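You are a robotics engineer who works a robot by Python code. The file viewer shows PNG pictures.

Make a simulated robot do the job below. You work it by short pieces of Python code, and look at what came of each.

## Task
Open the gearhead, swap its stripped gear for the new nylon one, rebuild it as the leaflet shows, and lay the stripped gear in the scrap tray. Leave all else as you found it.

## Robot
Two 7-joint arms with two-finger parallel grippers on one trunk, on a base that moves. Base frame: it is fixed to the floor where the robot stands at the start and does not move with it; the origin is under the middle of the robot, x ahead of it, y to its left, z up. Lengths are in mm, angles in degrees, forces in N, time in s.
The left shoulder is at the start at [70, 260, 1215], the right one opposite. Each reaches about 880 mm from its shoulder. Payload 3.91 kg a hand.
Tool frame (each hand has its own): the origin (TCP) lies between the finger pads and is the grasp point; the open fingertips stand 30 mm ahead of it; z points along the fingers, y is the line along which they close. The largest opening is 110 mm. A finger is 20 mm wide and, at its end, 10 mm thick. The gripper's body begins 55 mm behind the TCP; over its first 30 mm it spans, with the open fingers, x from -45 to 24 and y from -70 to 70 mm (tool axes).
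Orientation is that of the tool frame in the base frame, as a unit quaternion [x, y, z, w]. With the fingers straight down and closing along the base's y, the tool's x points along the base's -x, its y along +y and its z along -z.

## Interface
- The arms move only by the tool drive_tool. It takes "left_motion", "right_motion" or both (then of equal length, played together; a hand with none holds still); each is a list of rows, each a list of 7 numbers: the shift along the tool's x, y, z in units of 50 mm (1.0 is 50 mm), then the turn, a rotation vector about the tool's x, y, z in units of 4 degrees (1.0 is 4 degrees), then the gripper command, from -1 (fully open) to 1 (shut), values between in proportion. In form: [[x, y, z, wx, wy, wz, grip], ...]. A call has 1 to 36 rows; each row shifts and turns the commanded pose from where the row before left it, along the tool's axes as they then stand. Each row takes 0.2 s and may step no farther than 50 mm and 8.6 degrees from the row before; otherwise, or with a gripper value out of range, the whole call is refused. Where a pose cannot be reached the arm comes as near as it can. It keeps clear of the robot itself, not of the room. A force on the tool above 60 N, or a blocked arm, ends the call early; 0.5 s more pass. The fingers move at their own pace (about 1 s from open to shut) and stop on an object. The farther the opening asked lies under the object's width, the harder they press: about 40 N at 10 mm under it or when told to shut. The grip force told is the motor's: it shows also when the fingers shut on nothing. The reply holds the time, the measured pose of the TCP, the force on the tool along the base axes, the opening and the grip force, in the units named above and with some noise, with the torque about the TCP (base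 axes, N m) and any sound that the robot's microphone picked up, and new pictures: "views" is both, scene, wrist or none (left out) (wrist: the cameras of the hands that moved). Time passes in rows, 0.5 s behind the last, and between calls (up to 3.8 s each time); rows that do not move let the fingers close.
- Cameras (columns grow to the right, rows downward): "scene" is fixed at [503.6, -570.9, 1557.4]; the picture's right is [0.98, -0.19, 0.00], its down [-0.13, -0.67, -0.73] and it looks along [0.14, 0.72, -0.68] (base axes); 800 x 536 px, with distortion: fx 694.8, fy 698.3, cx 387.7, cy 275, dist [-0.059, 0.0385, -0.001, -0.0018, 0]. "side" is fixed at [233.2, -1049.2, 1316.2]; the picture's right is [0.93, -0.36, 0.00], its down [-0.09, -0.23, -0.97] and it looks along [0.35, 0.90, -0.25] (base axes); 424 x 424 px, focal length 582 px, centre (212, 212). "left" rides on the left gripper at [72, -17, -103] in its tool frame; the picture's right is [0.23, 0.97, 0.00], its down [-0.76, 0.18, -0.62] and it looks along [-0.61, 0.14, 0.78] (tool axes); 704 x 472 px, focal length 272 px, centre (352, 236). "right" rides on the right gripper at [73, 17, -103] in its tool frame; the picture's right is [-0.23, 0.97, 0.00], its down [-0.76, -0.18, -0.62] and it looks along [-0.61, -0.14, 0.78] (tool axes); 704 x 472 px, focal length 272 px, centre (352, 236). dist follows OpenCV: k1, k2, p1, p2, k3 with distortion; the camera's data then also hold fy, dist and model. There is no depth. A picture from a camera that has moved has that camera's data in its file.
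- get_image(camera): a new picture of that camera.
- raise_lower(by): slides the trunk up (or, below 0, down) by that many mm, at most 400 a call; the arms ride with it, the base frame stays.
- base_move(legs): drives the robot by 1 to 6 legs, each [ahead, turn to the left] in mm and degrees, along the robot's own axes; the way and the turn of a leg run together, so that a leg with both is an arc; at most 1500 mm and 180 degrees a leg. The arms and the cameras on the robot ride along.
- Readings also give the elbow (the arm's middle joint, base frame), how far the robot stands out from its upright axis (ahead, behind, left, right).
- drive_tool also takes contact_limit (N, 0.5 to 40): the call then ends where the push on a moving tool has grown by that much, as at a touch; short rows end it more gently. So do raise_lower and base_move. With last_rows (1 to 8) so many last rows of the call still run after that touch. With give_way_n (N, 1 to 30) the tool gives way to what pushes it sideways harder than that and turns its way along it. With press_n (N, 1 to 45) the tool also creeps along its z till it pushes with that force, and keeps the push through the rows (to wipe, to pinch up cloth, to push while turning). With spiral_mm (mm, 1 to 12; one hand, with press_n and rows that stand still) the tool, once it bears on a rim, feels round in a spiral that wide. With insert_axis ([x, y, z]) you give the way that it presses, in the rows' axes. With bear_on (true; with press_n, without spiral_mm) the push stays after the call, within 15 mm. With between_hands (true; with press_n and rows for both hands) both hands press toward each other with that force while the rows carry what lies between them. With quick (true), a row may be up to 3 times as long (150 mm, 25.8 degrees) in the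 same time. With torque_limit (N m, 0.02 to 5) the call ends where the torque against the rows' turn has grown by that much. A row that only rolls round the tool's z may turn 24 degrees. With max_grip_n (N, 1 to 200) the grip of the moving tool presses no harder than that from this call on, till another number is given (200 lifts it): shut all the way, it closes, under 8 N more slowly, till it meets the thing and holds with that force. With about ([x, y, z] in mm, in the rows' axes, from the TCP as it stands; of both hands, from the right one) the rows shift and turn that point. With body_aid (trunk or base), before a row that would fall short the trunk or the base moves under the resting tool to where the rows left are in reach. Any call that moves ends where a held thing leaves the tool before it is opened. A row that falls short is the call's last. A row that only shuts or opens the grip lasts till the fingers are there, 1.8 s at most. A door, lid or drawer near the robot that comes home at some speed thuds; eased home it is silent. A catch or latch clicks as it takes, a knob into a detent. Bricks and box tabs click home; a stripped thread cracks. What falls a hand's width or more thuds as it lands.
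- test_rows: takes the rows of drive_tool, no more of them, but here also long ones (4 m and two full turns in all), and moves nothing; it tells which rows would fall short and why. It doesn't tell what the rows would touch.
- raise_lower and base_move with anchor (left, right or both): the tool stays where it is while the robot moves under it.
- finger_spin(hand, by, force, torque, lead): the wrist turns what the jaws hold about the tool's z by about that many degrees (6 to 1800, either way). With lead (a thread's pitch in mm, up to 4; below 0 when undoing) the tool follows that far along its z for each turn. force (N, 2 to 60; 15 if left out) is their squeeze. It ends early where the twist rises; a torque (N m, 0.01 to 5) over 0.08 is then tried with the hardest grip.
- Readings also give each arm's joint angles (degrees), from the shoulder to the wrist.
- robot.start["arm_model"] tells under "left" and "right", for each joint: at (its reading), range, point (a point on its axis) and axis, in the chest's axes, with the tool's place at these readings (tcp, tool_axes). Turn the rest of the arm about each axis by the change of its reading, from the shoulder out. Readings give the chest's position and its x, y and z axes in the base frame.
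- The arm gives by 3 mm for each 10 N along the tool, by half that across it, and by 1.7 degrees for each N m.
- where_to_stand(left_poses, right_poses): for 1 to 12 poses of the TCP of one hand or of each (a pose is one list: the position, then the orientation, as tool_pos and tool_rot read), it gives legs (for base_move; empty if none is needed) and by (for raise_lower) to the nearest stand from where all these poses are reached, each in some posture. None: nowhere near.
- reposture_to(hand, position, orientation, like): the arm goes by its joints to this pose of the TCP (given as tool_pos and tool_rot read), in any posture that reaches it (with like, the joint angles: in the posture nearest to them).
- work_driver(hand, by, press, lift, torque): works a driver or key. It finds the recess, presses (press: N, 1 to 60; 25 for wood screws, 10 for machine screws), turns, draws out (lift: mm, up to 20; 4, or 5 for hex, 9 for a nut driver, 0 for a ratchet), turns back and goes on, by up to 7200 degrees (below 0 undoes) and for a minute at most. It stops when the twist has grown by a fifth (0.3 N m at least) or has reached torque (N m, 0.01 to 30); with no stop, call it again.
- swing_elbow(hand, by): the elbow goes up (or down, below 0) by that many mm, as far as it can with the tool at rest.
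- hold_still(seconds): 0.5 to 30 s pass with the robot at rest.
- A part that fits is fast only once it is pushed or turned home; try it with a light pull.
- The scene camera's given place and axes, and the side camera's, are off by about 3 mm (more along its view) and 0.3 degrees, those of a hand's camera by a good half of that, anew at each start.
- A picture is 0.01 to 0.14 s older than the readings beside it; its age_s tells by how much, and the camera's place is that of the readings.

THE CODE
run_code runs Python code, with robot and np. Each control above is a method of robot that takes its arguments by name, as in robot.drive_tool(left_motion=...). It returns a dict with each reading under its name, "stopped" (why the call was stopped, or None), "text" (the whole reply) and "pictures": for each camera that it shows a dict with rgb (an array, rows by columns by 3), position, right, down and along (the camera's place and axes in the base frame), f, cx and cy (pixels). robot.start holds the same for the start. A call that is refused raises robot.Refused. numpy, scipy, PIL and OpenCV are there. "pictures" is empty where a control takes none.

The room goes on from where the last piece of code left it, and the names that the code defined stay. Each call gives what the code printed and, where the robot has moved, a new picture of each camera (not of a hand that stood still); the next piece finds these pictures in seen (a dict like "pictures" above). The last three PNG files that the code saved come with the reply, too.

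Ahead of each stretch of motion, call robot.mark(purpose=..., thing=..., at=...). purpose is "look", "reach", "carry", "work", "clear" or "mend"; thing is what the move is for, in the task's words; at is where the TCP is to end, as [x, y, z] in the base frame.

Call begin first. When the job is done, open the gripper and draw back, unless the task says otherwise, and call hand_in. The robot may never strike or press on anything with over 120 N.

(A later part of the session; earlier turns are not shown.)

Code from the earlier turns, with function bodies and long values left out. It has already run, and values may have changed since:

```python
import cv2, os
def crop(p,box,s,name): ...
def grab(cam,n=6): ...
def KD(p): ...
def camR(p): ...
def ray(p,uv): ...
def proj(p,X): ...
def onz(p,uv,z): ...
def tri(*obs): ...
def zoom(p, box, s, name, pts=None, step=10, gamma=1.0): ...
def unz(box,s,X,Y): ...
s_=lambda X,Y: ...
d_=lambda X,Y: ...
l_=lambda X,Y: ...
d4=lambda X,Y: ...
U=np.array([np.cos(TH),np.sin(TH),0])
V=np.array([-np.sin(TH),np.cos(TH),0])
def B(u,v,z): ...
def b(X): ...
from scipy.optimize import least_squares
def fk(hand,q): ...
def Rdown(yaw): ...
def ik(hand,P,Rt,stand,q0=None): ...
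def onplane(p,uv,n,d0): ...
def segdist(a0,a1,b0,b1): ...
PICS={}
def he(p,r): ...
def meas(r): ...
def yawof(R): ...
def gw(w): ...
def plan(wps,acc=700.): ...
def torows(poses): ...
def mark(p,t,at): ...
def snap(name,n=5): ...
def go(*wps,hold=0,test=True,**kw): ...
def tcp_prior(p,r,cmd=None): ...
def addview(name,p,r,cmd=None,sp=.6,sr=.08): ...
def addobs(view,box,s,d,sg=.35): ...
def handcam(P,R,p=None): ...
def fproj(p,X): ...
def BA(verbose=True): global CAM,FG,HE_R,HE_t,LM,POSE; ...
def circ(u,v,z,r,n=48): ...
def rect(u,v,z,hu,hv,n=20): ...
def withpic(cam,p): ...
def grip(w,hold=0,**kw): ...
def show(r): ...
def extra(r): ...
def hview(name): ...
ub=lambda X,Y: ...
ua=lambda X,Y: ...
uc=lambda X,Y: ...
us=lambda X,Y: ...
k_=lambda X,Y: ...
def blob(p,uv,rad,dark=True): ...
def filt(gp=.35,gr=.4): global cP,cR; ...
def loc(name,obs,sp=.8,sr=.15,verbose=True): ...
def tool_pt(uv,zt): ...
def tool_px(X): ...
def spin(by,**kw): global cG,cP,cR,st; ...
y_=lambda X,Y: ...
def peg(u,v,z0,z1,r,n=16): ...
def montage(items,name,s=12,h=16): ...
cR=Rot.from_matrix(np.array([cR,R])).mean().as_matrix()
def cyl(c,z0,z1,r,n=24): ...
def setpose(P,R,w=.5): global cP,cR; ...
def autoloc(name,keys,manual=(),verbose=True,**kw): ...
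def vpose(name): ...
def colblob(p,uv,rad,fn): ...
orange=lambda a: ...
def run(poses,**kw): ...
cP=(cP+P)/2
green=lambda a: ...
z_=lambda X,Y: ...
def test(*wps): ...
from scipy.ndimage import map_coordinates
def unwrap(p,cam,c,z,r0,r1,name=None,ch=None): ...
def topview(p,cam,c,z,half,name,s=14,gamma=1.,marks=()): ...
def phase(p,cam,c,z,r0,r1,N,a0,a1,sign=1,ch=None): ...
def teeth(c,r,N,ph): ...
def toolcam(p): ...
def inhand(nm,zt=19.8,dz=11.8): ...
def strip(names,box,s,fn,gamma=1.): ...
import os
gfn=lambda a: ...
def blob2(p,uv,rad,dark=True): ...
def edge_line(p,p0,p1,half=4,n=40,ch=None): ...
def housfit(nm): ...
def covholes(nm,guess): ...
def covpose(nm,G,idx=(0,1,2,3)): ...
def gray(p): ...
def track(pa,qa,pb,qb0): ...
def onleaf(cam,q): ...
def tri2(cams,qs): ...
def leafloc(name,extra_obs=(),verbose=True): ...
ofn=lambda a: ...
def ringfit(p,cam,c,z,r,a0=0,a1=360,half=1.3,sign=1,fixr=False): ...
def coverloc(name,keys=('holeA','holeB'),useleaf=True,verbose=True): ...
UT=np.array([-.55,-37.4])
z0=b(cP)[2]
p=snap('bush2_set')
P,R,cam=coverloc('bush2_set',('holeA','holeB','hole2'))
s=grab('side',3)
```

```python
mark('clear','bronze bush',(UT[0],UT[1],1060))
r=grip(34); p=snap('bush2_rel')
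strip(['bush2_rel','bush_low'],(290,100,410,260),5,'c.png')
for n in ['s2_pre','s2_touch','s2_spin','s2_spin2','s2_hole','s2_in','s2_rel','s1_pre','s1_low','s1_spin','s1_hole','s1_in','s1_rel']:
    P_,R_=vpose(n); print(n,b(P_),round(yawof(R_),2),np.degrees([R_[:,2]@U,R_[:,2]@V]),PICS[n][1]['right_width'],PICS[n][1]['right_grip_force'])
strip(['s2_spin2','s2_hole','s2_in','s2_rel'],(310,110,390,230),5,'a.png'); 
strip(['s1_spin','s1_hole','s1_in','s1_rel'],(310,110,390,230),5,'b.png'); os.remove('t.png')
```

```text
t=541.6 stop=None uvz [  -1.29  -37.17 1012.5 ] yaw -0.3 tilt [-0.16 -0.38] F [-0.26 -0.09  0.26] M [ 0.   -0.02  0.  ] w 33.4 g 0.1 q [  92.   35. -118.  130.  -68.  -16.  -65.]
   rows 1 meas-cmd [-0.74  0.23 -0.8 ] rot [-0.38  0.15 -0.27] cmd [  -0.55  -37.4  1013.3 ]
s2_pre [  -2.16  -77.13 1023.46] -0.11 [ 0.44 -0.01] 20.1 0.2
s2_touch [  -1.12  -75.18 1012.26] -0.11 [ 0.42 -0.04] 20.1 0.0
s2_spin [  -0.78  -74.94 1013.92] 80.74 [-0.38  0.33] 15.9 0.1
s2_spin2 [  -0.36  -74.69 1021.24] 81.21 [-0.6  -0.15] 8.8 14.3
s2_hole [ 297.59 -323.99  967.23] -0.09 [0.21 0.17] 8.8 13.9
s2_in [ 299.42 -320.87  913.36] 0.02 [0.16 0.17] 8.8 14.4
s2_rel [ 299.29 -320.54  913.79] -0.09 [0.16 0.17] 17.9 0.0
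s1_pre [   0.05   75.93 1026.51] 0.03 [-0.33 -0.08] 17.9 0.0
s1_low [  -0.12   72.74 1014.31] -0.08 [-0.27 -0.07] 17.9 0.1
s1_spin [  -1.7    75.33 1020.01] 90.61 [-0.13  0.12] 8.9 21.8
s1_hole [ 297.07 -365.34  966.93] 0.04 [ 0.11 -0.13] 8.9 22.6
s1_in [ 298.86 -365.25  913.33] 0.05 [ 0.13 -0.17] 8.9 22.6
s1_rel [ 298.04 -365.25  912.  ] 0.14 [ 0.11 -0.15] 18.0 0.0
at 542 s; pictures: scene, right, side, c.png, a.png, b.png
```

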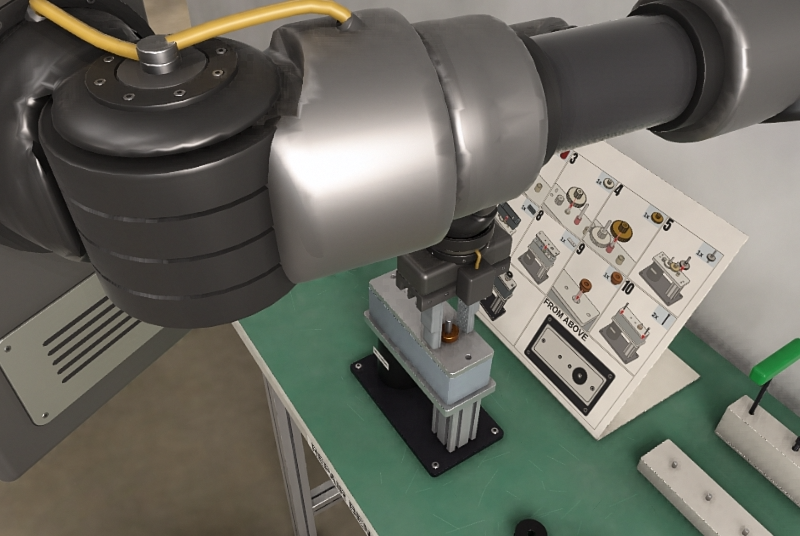

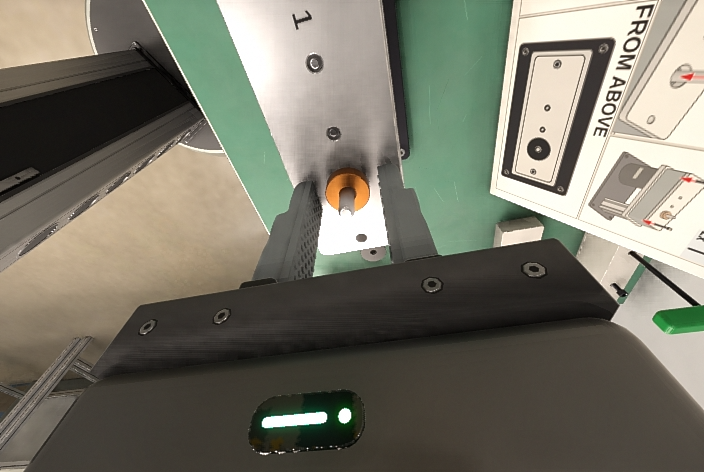

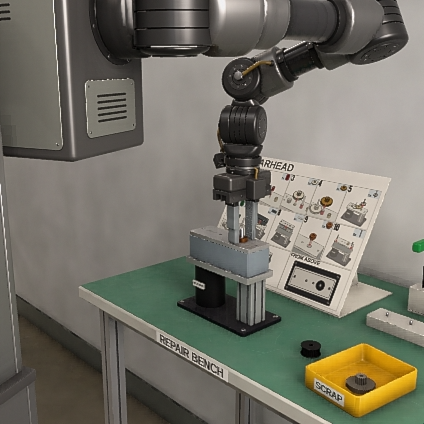

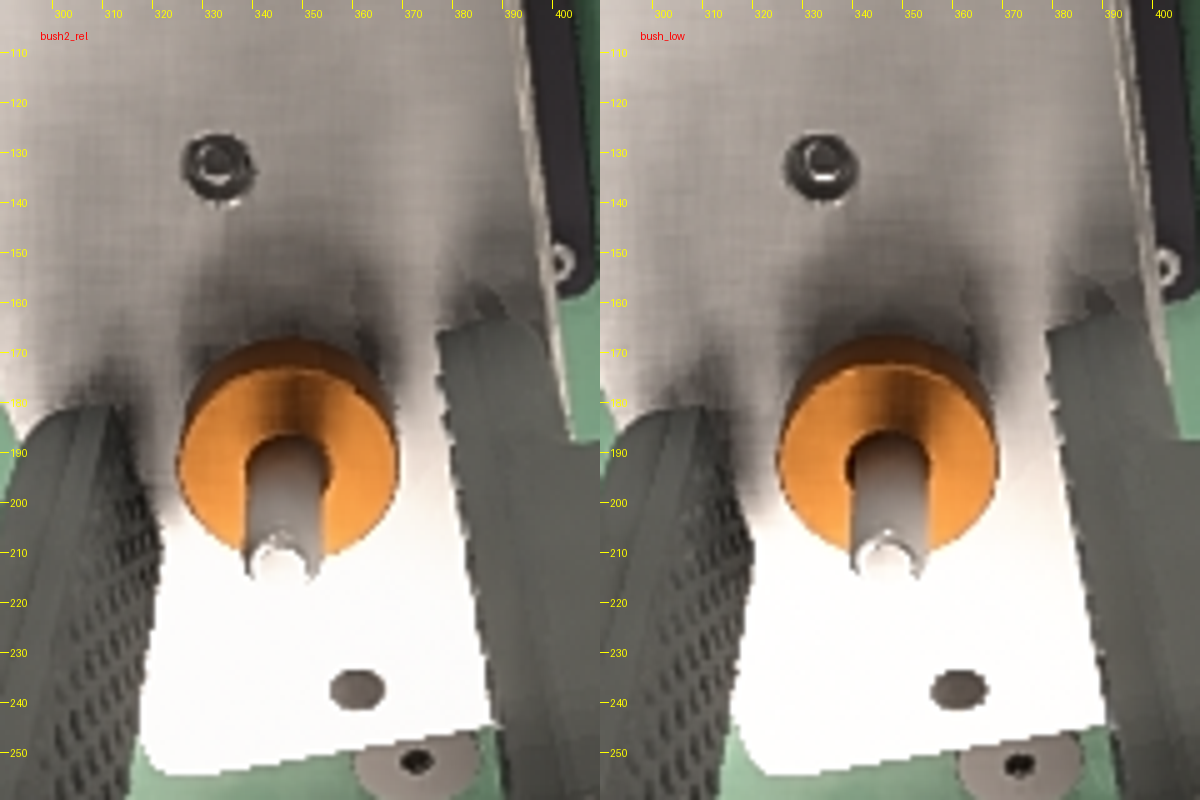

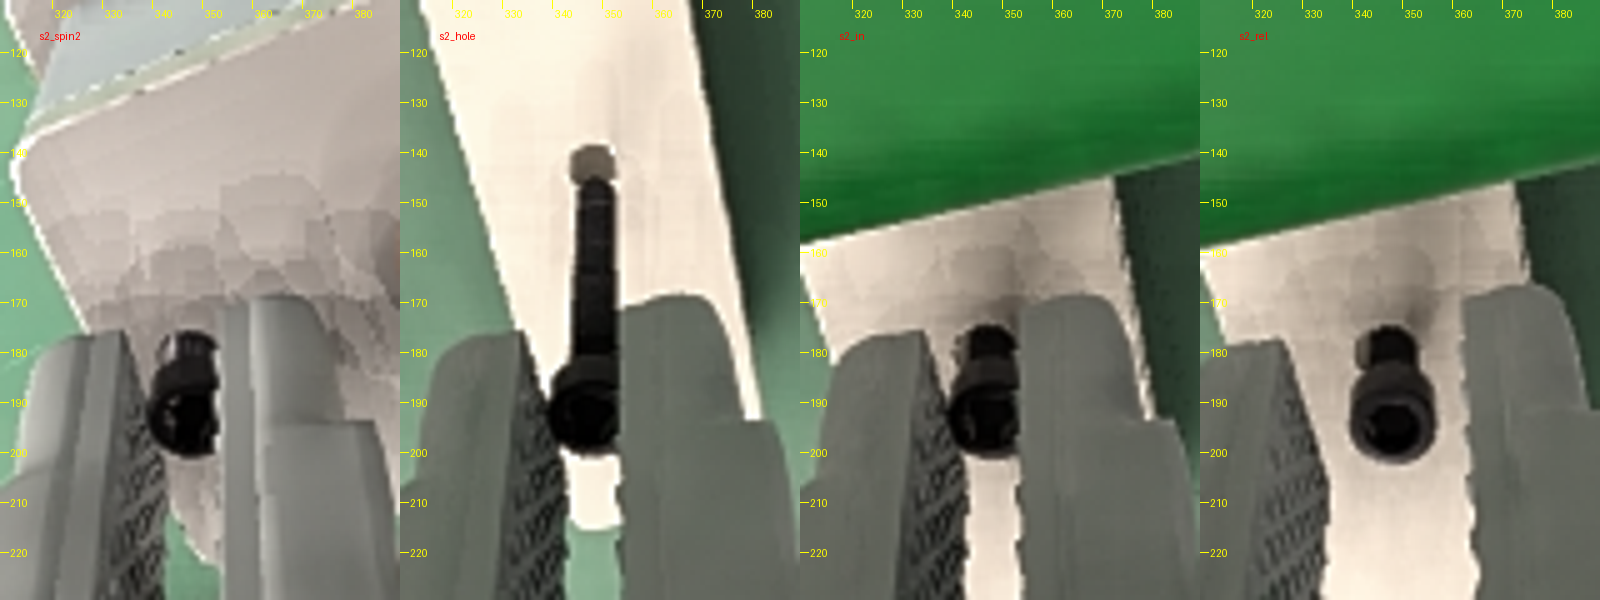

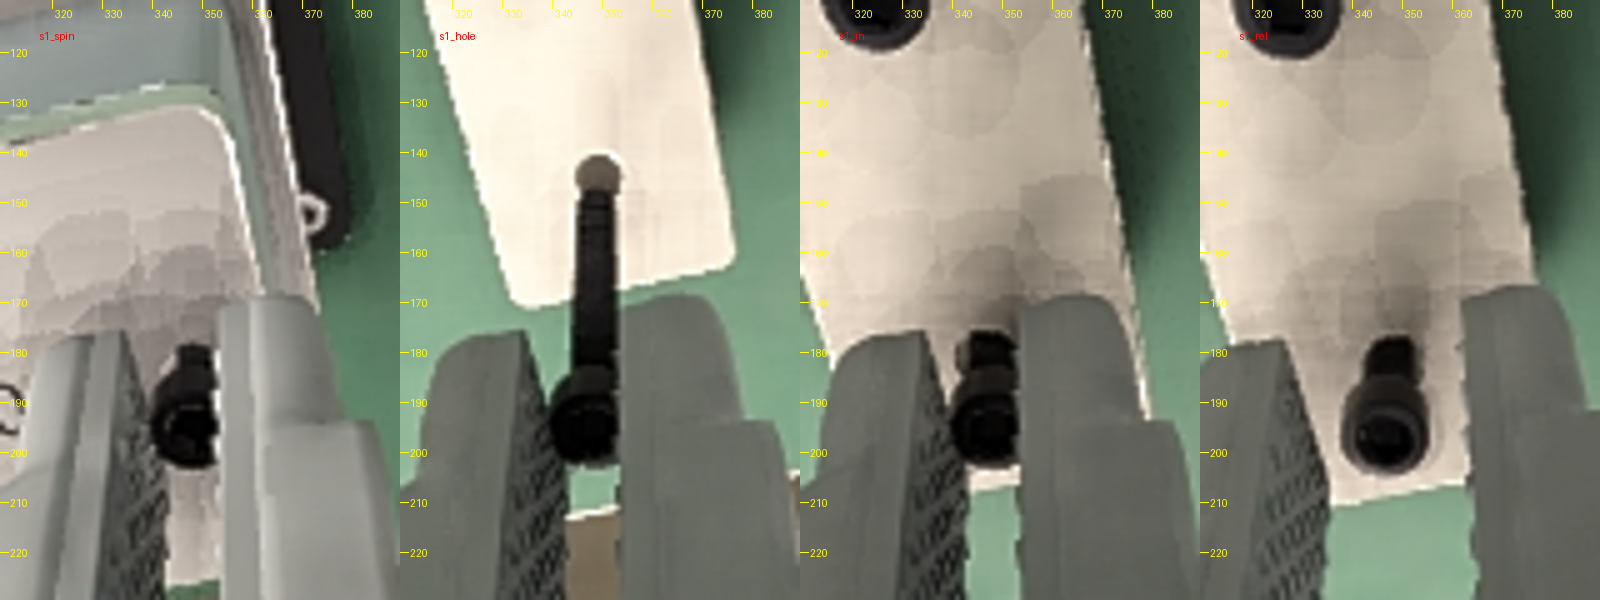

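```python
for n in ['key_s1','key_s1b','key_s2','key_s2b','s2_spin','s2_spin2','s1_spin']:
    r_=PICS[n][1]; L=[l for l in r_['text'].split('\n') if not re.match(r'(left_|right_|clock|trunk|robot x|stands|chest|right joints)',l)] if 're' in globals() else None
    if L is None:
        import re; L=[l for l in r_['text'].split('\n') if not re.match(r'(left_|right_|clock|trunk|robot x|stands|chest|right joints)',l)]
    print(n,r_['clock'],b(meas(r_)[0]),round(yawof(meas(r_)[1]),1),L)
u0,v0,z0=b(cP); filt(.2,.6)
SA=np.array([299.1,-321.2])
mark('reach','screw',(SA[0],SA[1],913))
r=go(dict(p=(u0,v0,1035),keep=True,v=90),dict(p=(u0,v0,1068),yaw=0,r=16),dict(p=(200,-325,1060),yaw=0,r=70,w=18),dict(p=(SA[0],SA[1]-2,1030),yaw=0,r=40),dict(p=(SA[0],SA[1],940),yaw=0,v=140),dict(p=(SA[0],SA[1],930),yaw=0,v=25))
p=snap('sa_pre')
zoom(p,(300,110,400,230),8,'a.png',gamma=.6)
```

```text
key_s1 33.3 [   0.51   73.43 1139.4 ] -90.2 []
key_s1b 97.5 [  -1.51   74.86 1133.4 ] 79.1 ['turned: -827.0']
key_s2 102.7 [   2.17  -74.26 1132.7 ] -90.2 []
key_s2b 139.7 [   0.44  -75.95 1128.9 ] -55.4 ['turned: -199.0']
s2_spin 217.4 [  -0.55  -74.92 1013.8 ] 80.8 ['fingers rolled: -980.0', 'strokes: 6']
s2_spin2 245.1 [  -0.94  -74.55 1021.2 ] 81.2 ['fingers rolled: -360.0', 'strokes: 3', 'stopped: it has come off its thread and is still held']
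s1_spin 299.6 [  -1.46   75.27 1020.1 ] 90.6 ['fingers rolled: -630.0', 'strokes: 5', 'stopped: it has come off its thread and is still held']
t=545.8 stop=None uvz [ 299.63 -321.93  932.1 ] yaw -0.1 tilt [0.03 0.16] F [ 0.24 -0.2  -0.1 ] M [-0.04 -0.04  0.  ] w 17.7 g 0.1 q [  80.   47. -127.   42.  -52.   26. -149.]
   rows 19 meas-cmd [ 0.53 -0.73  2.1 ] rot [ 0.16 -0.03 -0.11] cmd [ 299.1 -321.2  930. ]
at 546 s; pictures: scene, right, side, a.png
```

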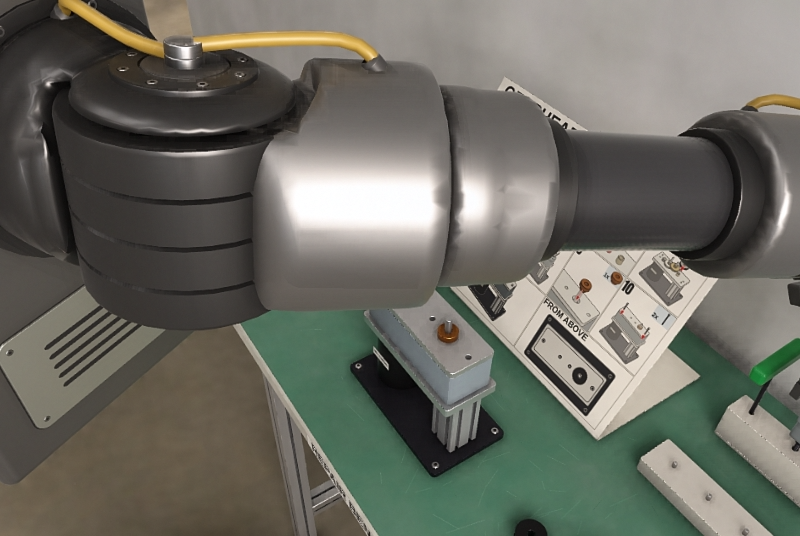

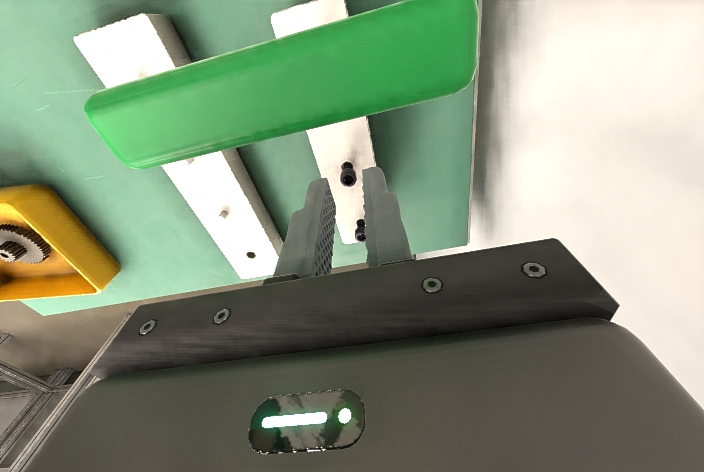

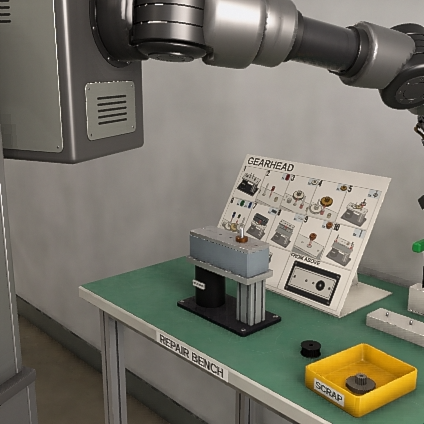

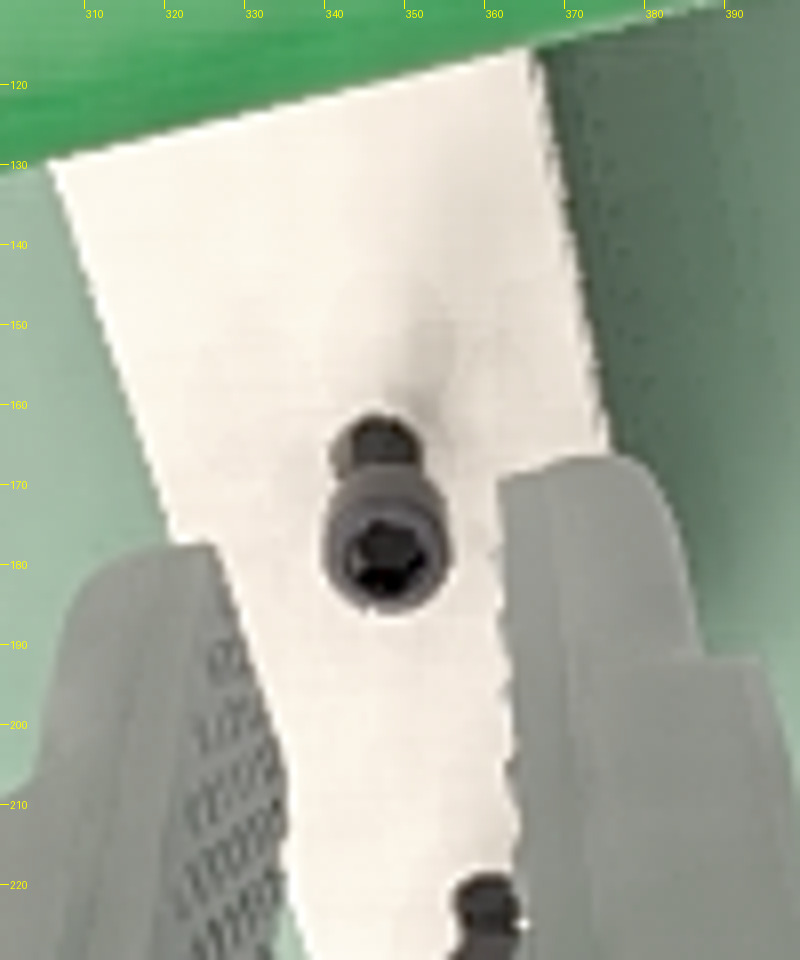

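```python
P,R=vpose('sa_pre'); cam=handcam(P,R,PICS['sa_pre'][0]); c=b(onz(cam,unz((300,110),8,388,557),887.6))
Pr,Rr=vpose('s2_rel'); c0=b(onz(handcam(Pr,Rr,PICS['s2_rel'][0]),unz((310,110),5,192,424),887.6)); print(b(P),c,c0,b(Pr))
setpose(cP+.6*(P-cP),R)
r=go(dict(p=(c[0],c[1],920),yaw=0,v=40),dict(p=(c[0],c[1],913.5),yaw=0,v=20),contact_limit=4)
p=snap('sa_low')
strip(['sa_low','s2_rel'],(320,150,380,220),10,'a.png',gamma=.6); os.remove('t.png')
```

```text
[ 299.32 -321.76  932.03] [ 298.87 -322.95  887.6 ] [ 299.04 -321.68  887.6 ] [ 299.29 -320.54  913.79]
t=547.1 stop=None uvz [ 300.52 -322.39  914.2 ] yaw -0.1 tilt [0.09 0.06] F [-0.45  0.5  -0.5 ] M [-0.01  0.    0.  ] w 17.7 g 0.1 q [  77.   45. -128.   38.  -50.   28. -149.]
   rows 4 meas-cmd [1.65 0.57 0.7 ] rot [ 0.06 -0.09 -0.11] cmd [ 298.87 -322.95  913.5 ]
at 547 s; pictures: scene, right, side, a.png
```

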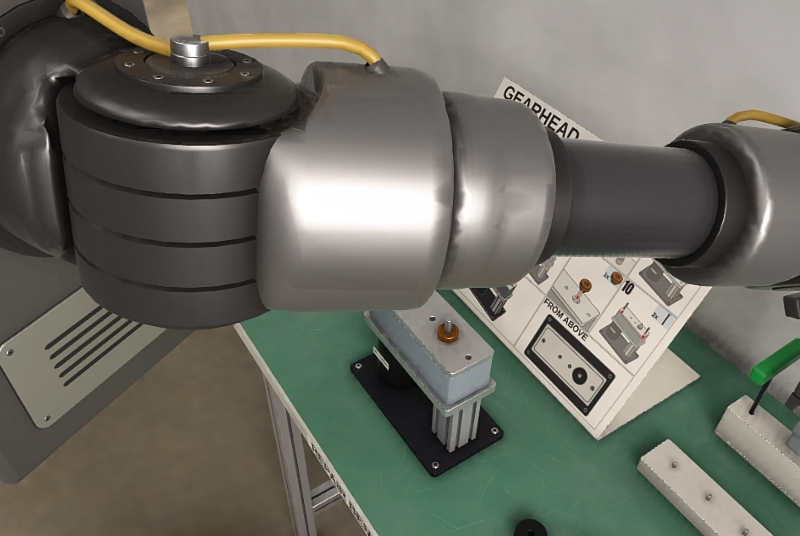

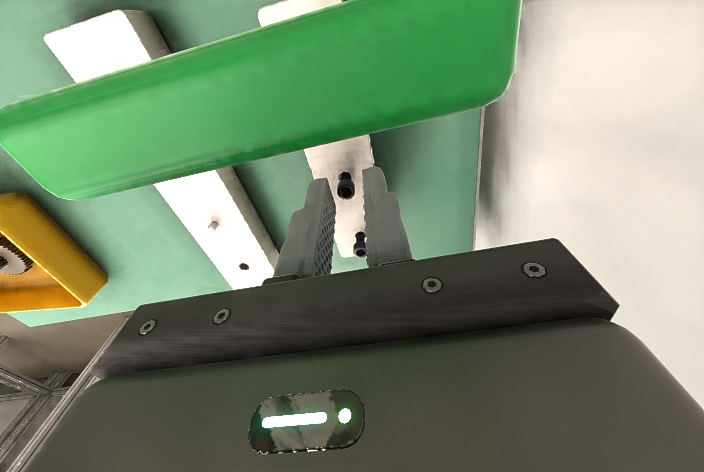

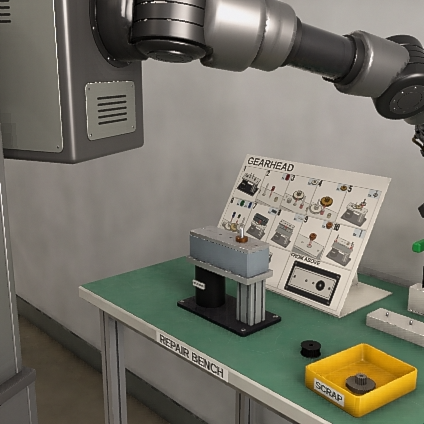

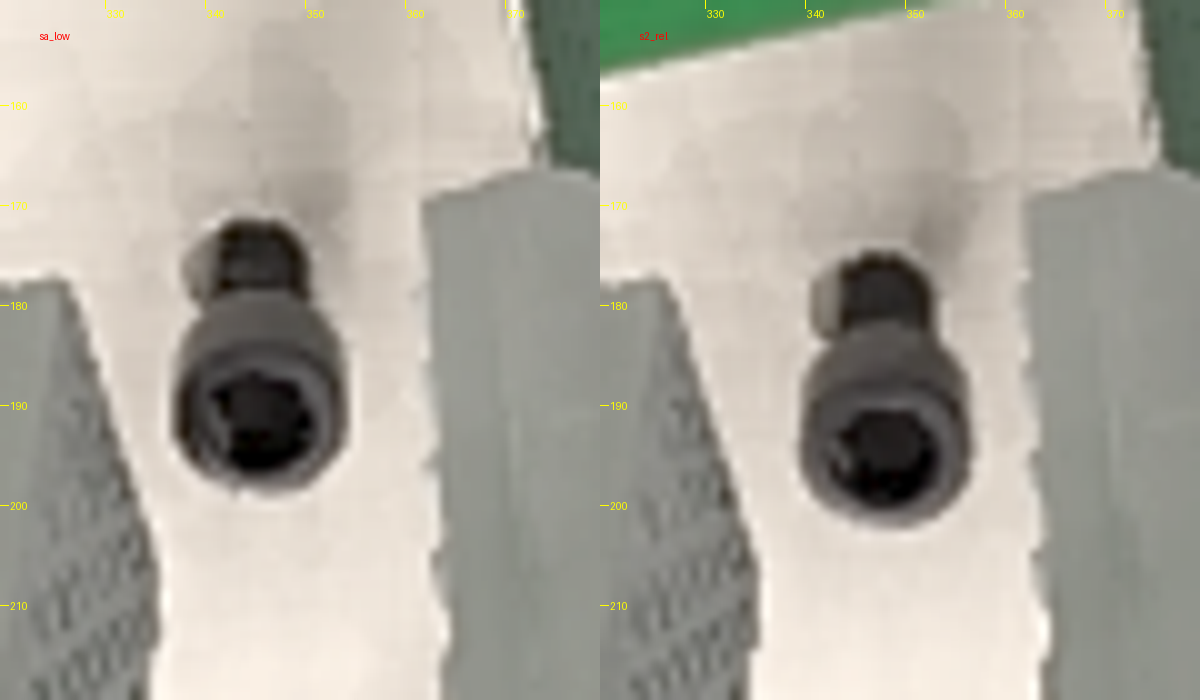

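```python
t=tool_pt(unz((320,150),10,260,415),26.5); print(t,tool_pt(unz((320,150),10,285,449),26.1))
r=run([(cP+.8*(t[0]*V+t[1]*U)-np.array([0,0,.4]),cR,gw(13))])
r=grip(0,max_grip_n=200)
p=snap('sa_grip')
strip(['sa_grip','s2_in'],(320,150,380,220),10,'a.png',gamma=.6); os.remove('t.png')
```

```text
[ 0.89 -1.16 26.5 ] [-1.23 -0.27 26.1 ]
t=547.8 stop=None uvz [ 299.26 -322.32  915.5 ] yaw -0.0 tilt [-0.06  0.09] F [-0.09 -0.5  -0.3 ] M [-0.01  0.    0.  ] w 12.7 g 0.1 q [  77.   46. -127.   39.  -50.   27. -149.]
   rows 1 meas-cmd [ 1.32 -0.08  2.4 ] rot [ 0.09  0.06 -0.02] cmd [ 297.94 -322.24  913.1 ]
t=548.6 stop=None uvz [ 298.06 -321.    913.7 ] yaw -0.0 tilt [-0.06  0.09] F [-0.02  0.05  0.08] M [ 0.01 -0.04 -0.02] w 8.2 g 39.9 q [  77.   46. -127.   39.  -50.   27. -149.]
   rows 1 meas-cmd [0.12 1.25 0.6 ] rot [ 0.09  0.06 -0.02] cmd [ 297.94 -322.24  913.1 ]
at 549 s; pictures: scene, right, side, a.png
```

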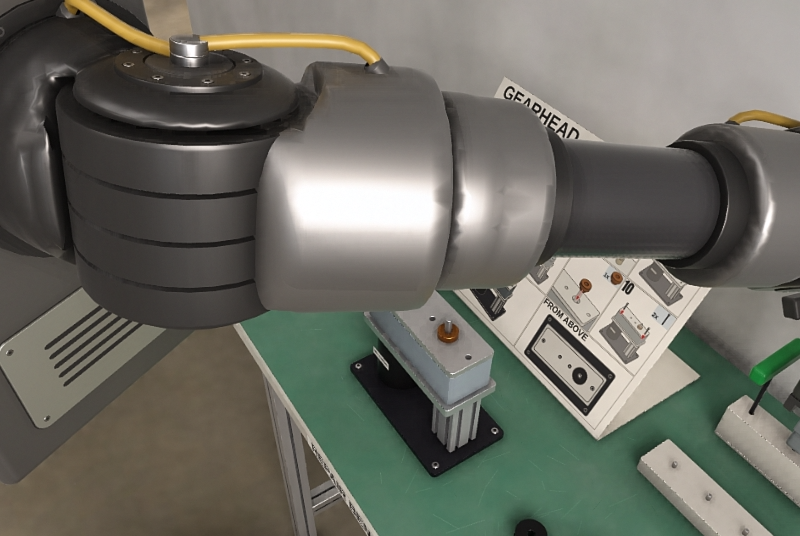

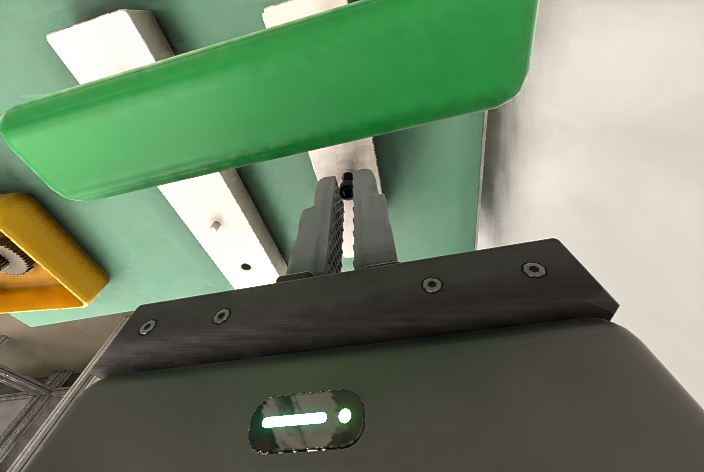

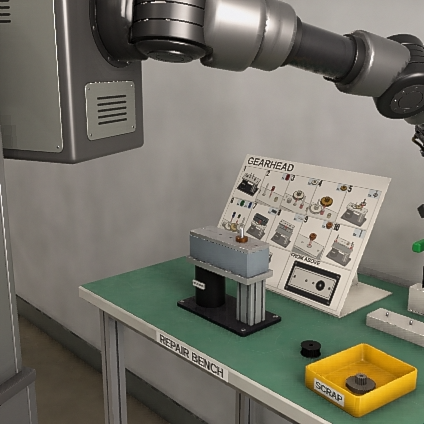

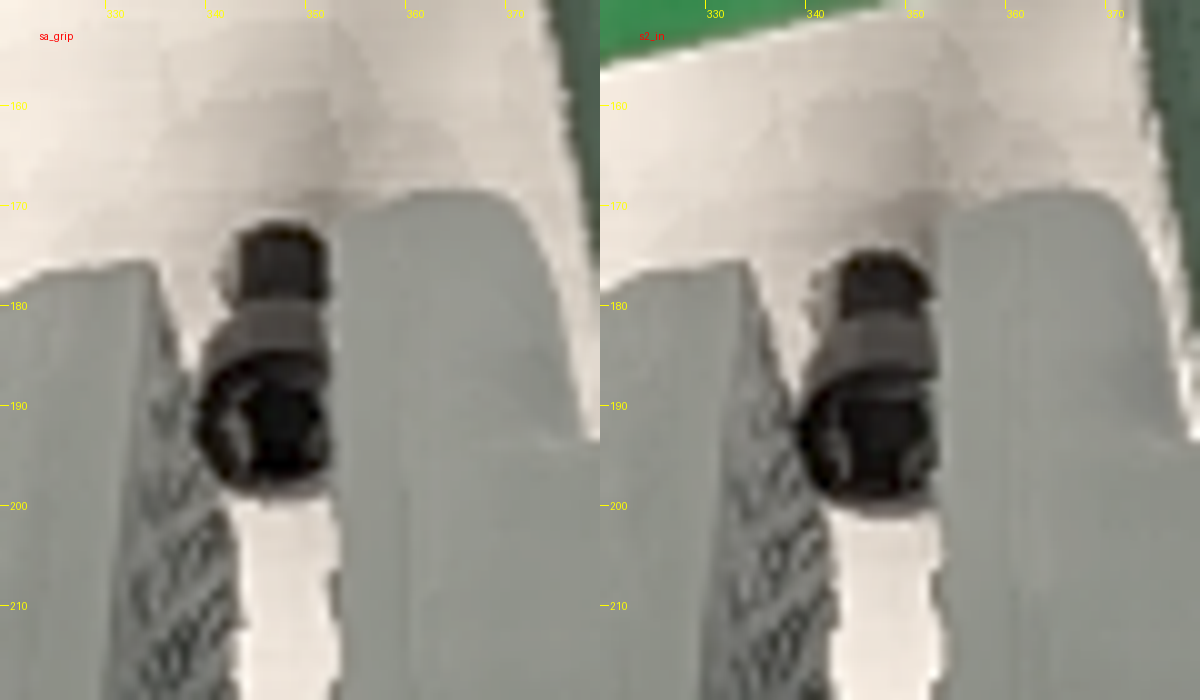

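```python
u0,v0,z0=b(cP); H2=b(LM['hole2'])[:2]+[.2,0]
mark('carry','screw',(H2[0],H2[1],1016))
r=go(dict(p=(u0,v0,z0+50),keep=True,v=60),dict(p=(u0,v0,1040),yaw=0,r=35),dict(p=(200,-310,1085),yaw=0,r=60),dict(p=(H2[0],H2[1],1108),yaw=0,r=16),dict(p=(H2[0],H2[1],1086),yaw=0,v=70),dict(p=(H2[0],H2[1],1076.5),yaw=0,v=20),hold=1)
p=snap('sa_hole')
P,R=vpose('sa_hole'); cam=handcam(P,R,p)
zoom(p,(300,40,400,220),6,'a.png',pts=np.vstack([fproj(cam,LM[k]) for k in ['holeA','holeB','hole2','shaft2']]),gamma=.8)
s=grab('side',3); zoom(s,(220,185,290,260),12,'b.png')
s=grab('scene',3); zoom(s,(430,280,510,380),9,'c.png')
```

```text
t=553.2 stop=None uvz [  -0.56  -75.77 1076.  ] yaw -0.2 tilt [0.09 0.06] F [ 0.03  0.63 -0.9 ] M [ 0.    0.   -0.01] w 8.2 g 40.7 q [ 102.   42. -120.  139.  -69.  -10.  -63.]
   rows 22 meas-cmd [-0.01 -0.22 -0.5 ] rot [ 0.06 -0.09 -0.2 ] cmd [  -0.55  -75.55 1076.5 ]
at 553 s; pictures: scene, right, side, a.png, b.png, c.png
```

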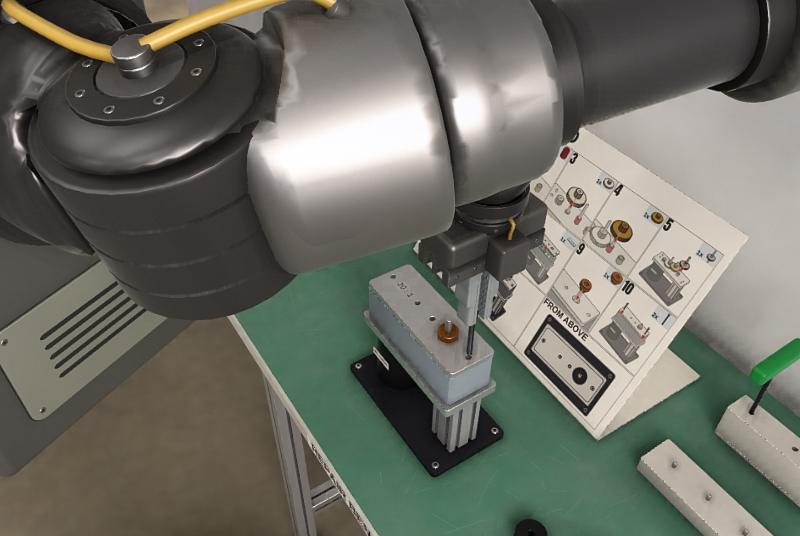

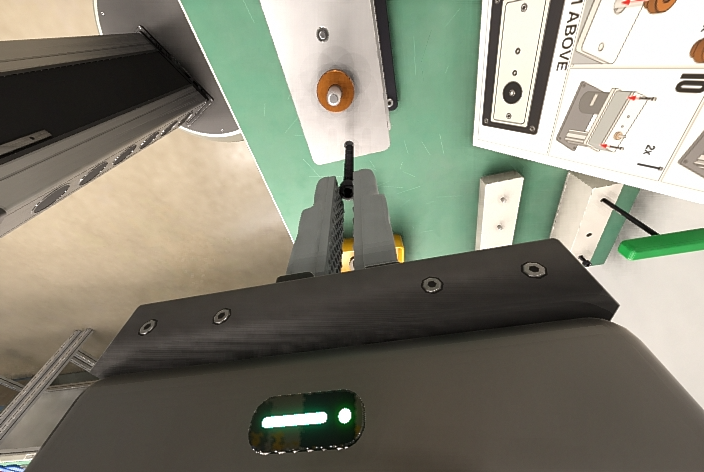

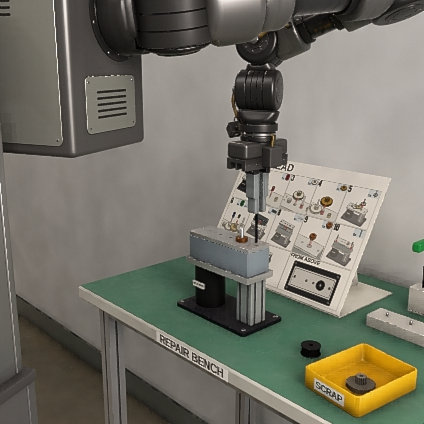

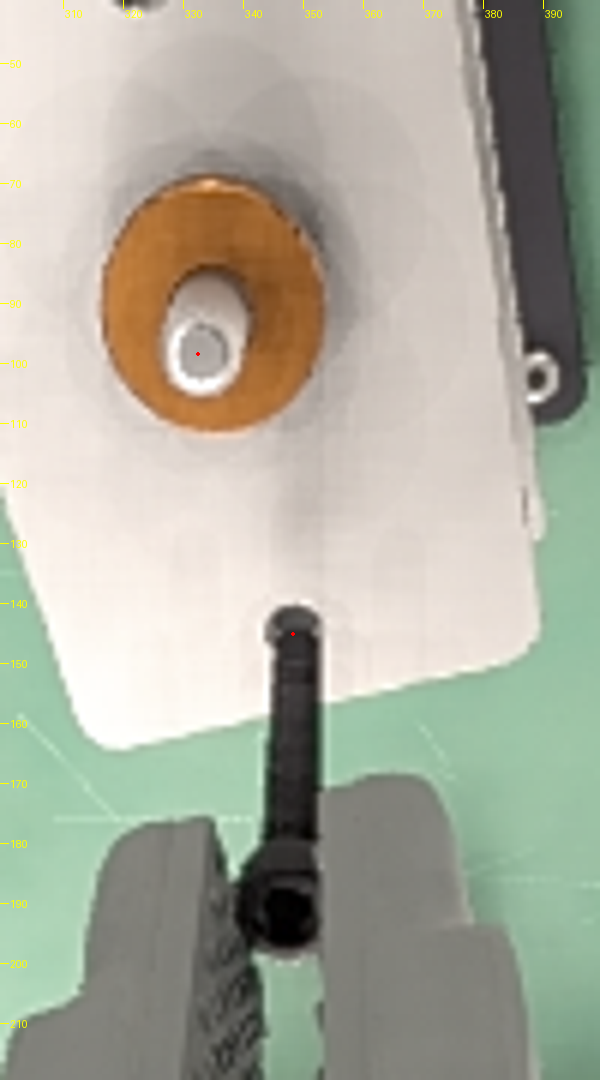

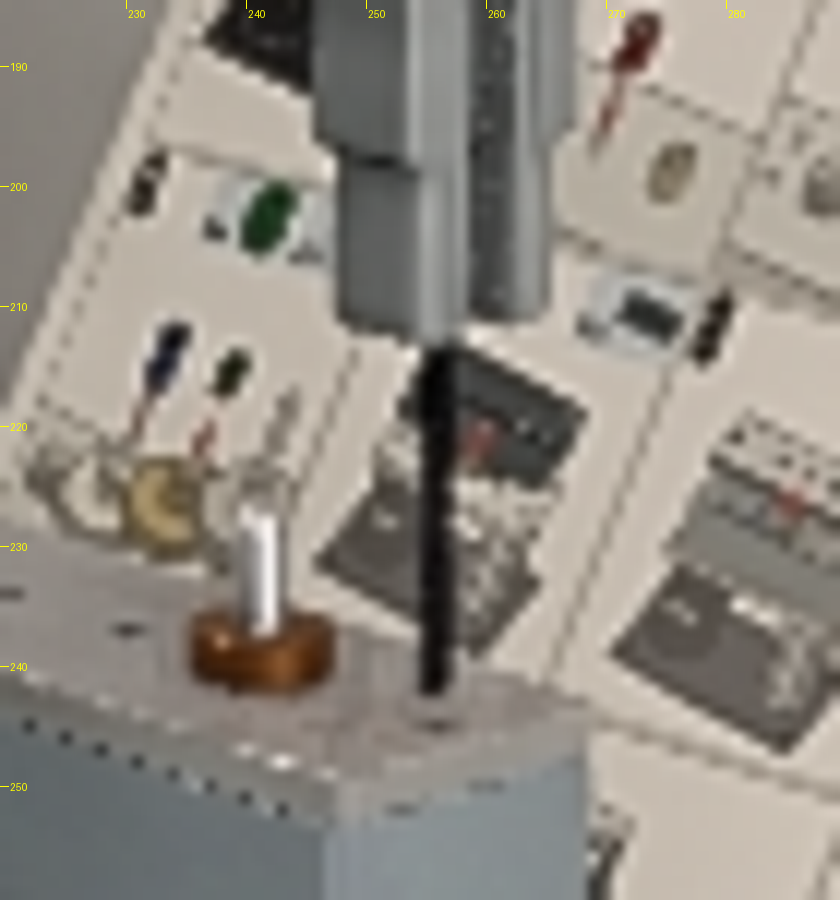

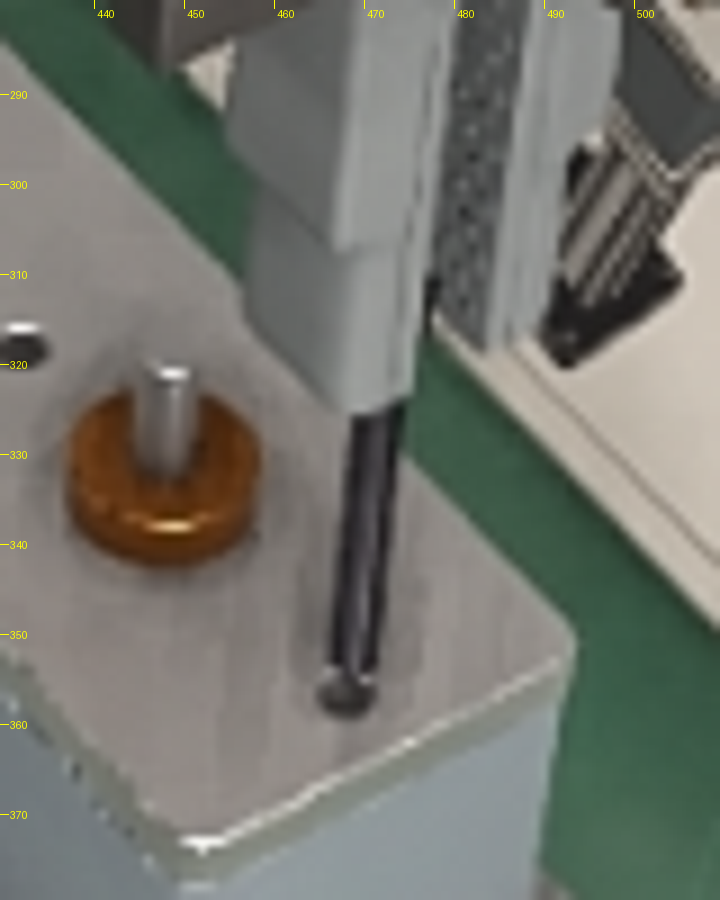

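```python
tip=tool_pt(unz((300,40),6,296,629),87.3); tip[:2]-=2.1*np.array([.974,.227]); 
zt=b(P)[2]-981.3; hol=tool_pt(unz((300,40),6,292.5,631),zt); head=tool_pt(unz((300,40),6,283,912),26.4); print(tip,hol,head)
d=(hol-tip)[:2]; u0,v0,z0=b(cP); tu,tv=u0+.8*d[1],v0+.8*d[0]; print(tu,tv)
r=go(dict(p=(tu,tv,z0-2),keep=True,v=8),dict(p=(tu,tv,1064),keep=True,v=12),dict(p=(tu,tv,1024),keep=True,v=25),dict(p=(tu,tv,1012.5),keep=True,v=10),contact_limit=3)
p=snap('sa_in')
P,R=vpose('sa_in'); cam=handcam(P,R,p)
zoom(p,(300,60,400,220),6,'a.png',pts=np.vstack([fproj(cam,LM[k]) for k in ['holeA','holeB','hole2','shaft2']]),gamma=.8)
s=grab('side',3); zoom(s,(220,195,290,265),12,'b.png')
```

```text
[ 1.77  0.38 87.3 ] [ 1.01 -0.32 94.83] [ 0.5 -0.6 26.4]
-1.1066130350472871 -76.15343866093266
t=557.6 stop=stopped in row 19 (right hand): the force on the tool changed by as much as was asked; the commanded pose now lies on the row's line, as far along as the tool got uvz [  -0.46  -76.88 1016.3 ] yaw -0.1 tilt [0. 0.] F [-0.37  0.15 -0.1 ] M [-0.06  0.    0.03] w 8.1 g 40.4 q [  93.   41. -122.  133.  -65.  -18.  -69.]
   rows 20 meas-cmd [ 0.65 -0.73  3.8 ] rot [ 0.    0.   -0.11] cmd [  -1.11  -76.15 1016.3 ]
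   TEXT ["stopped in row 19 (right hand): the force on the tool changed by as much as was asked; the commanded pose now lies on the row's line, as far along as the tool got"]
at 558 s; pictures: scene, right, side, a.png, b.png
```

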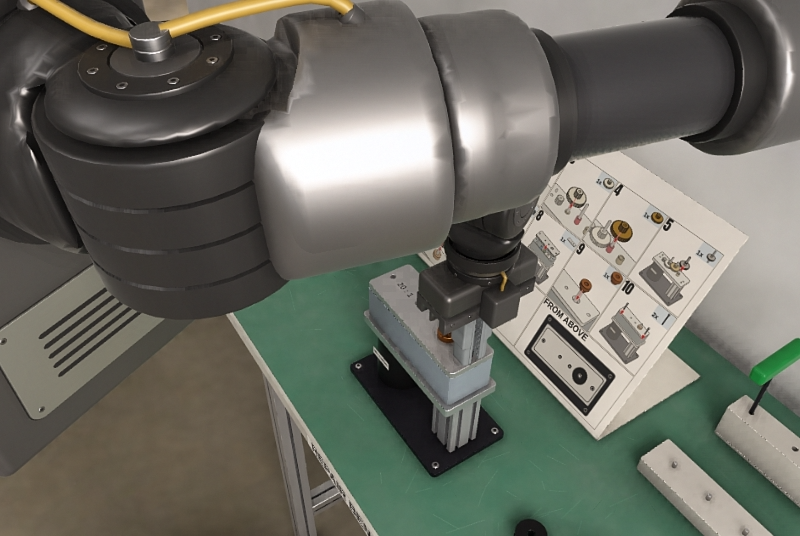

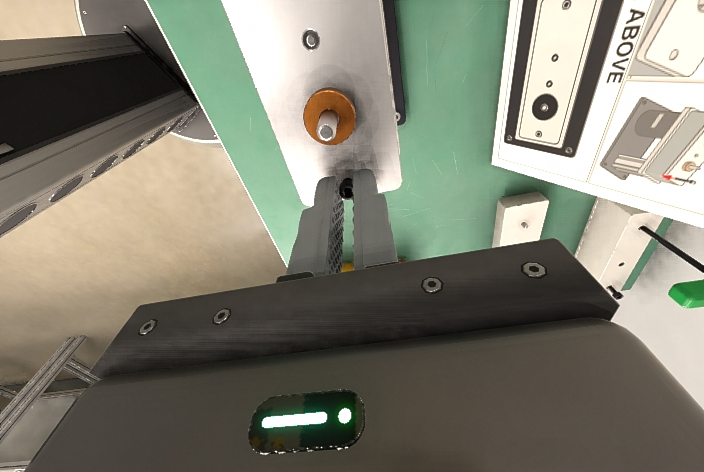

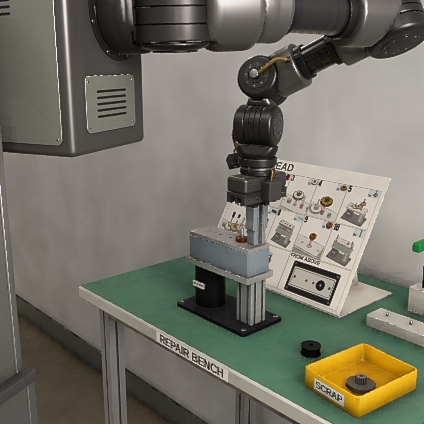

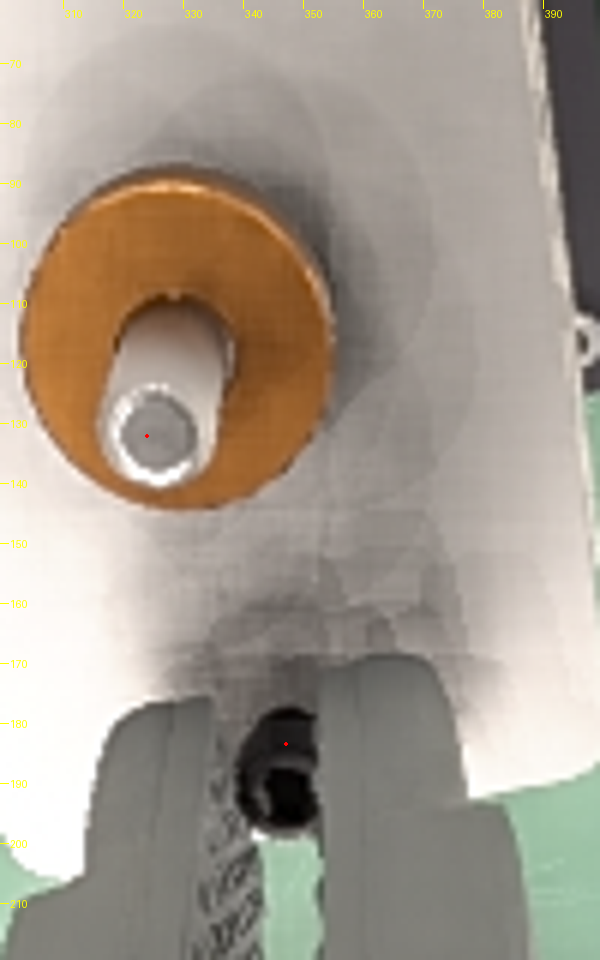

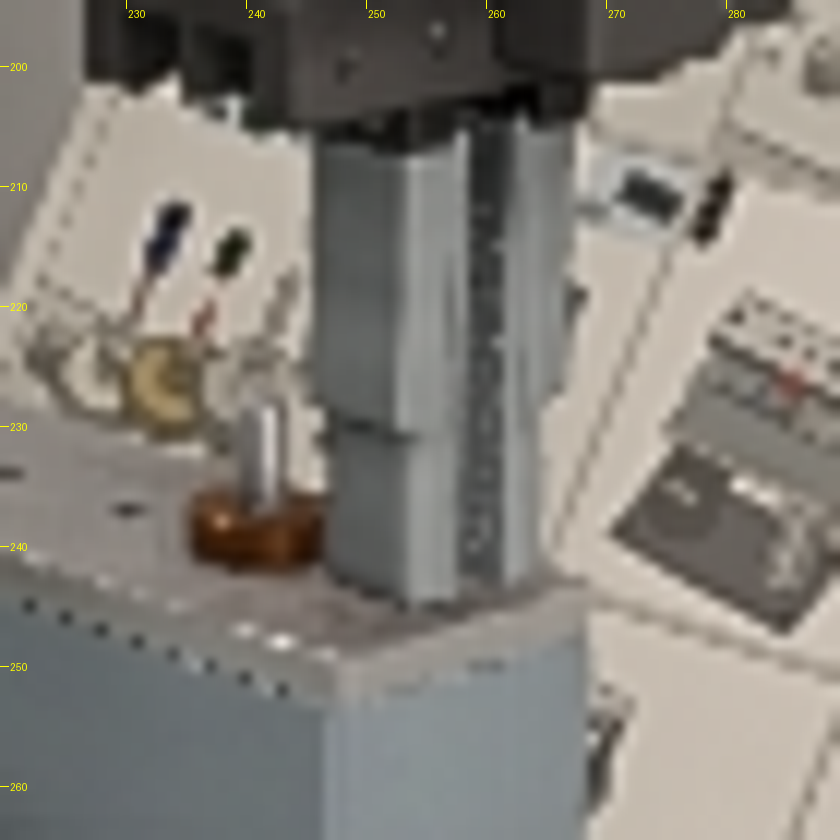

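```python
mark('work','screw',(H2[0],H2[1],1013))
r=spin(1080,lead=0.8,force=15)
p=snap('sa_spin')
P,R=vpose('sa_spin'); cam=handcam(P,R,p)
zoom(p,(300,110,400,230),8,'a.png',pts=np.vstack([fproj(cam,B(H2[0],H2[1],z)) for z in (981.3,986.4,989.8)]),gamma=.7)
s=grab('side',3); zoom(s,(220,195,290,265),12,'b.png')
```

```text
t=613.2 stop=None uvz [  -0.33  -74.36 1011.8 ] yaw 179.6 tilt [-0.44 -0.58] F [-0.12 -0.17  0.2 ] M [-0.05  0.02  0.  ] w 15.7 g 0.1 q [ 77.  44. -98. 131. -84. -18. 111.]
   TEXT ['fingers rolled: 1080.0', 'strokes: 7']
at 613 s; pictures: scene, right, side, a.png, b.png
```

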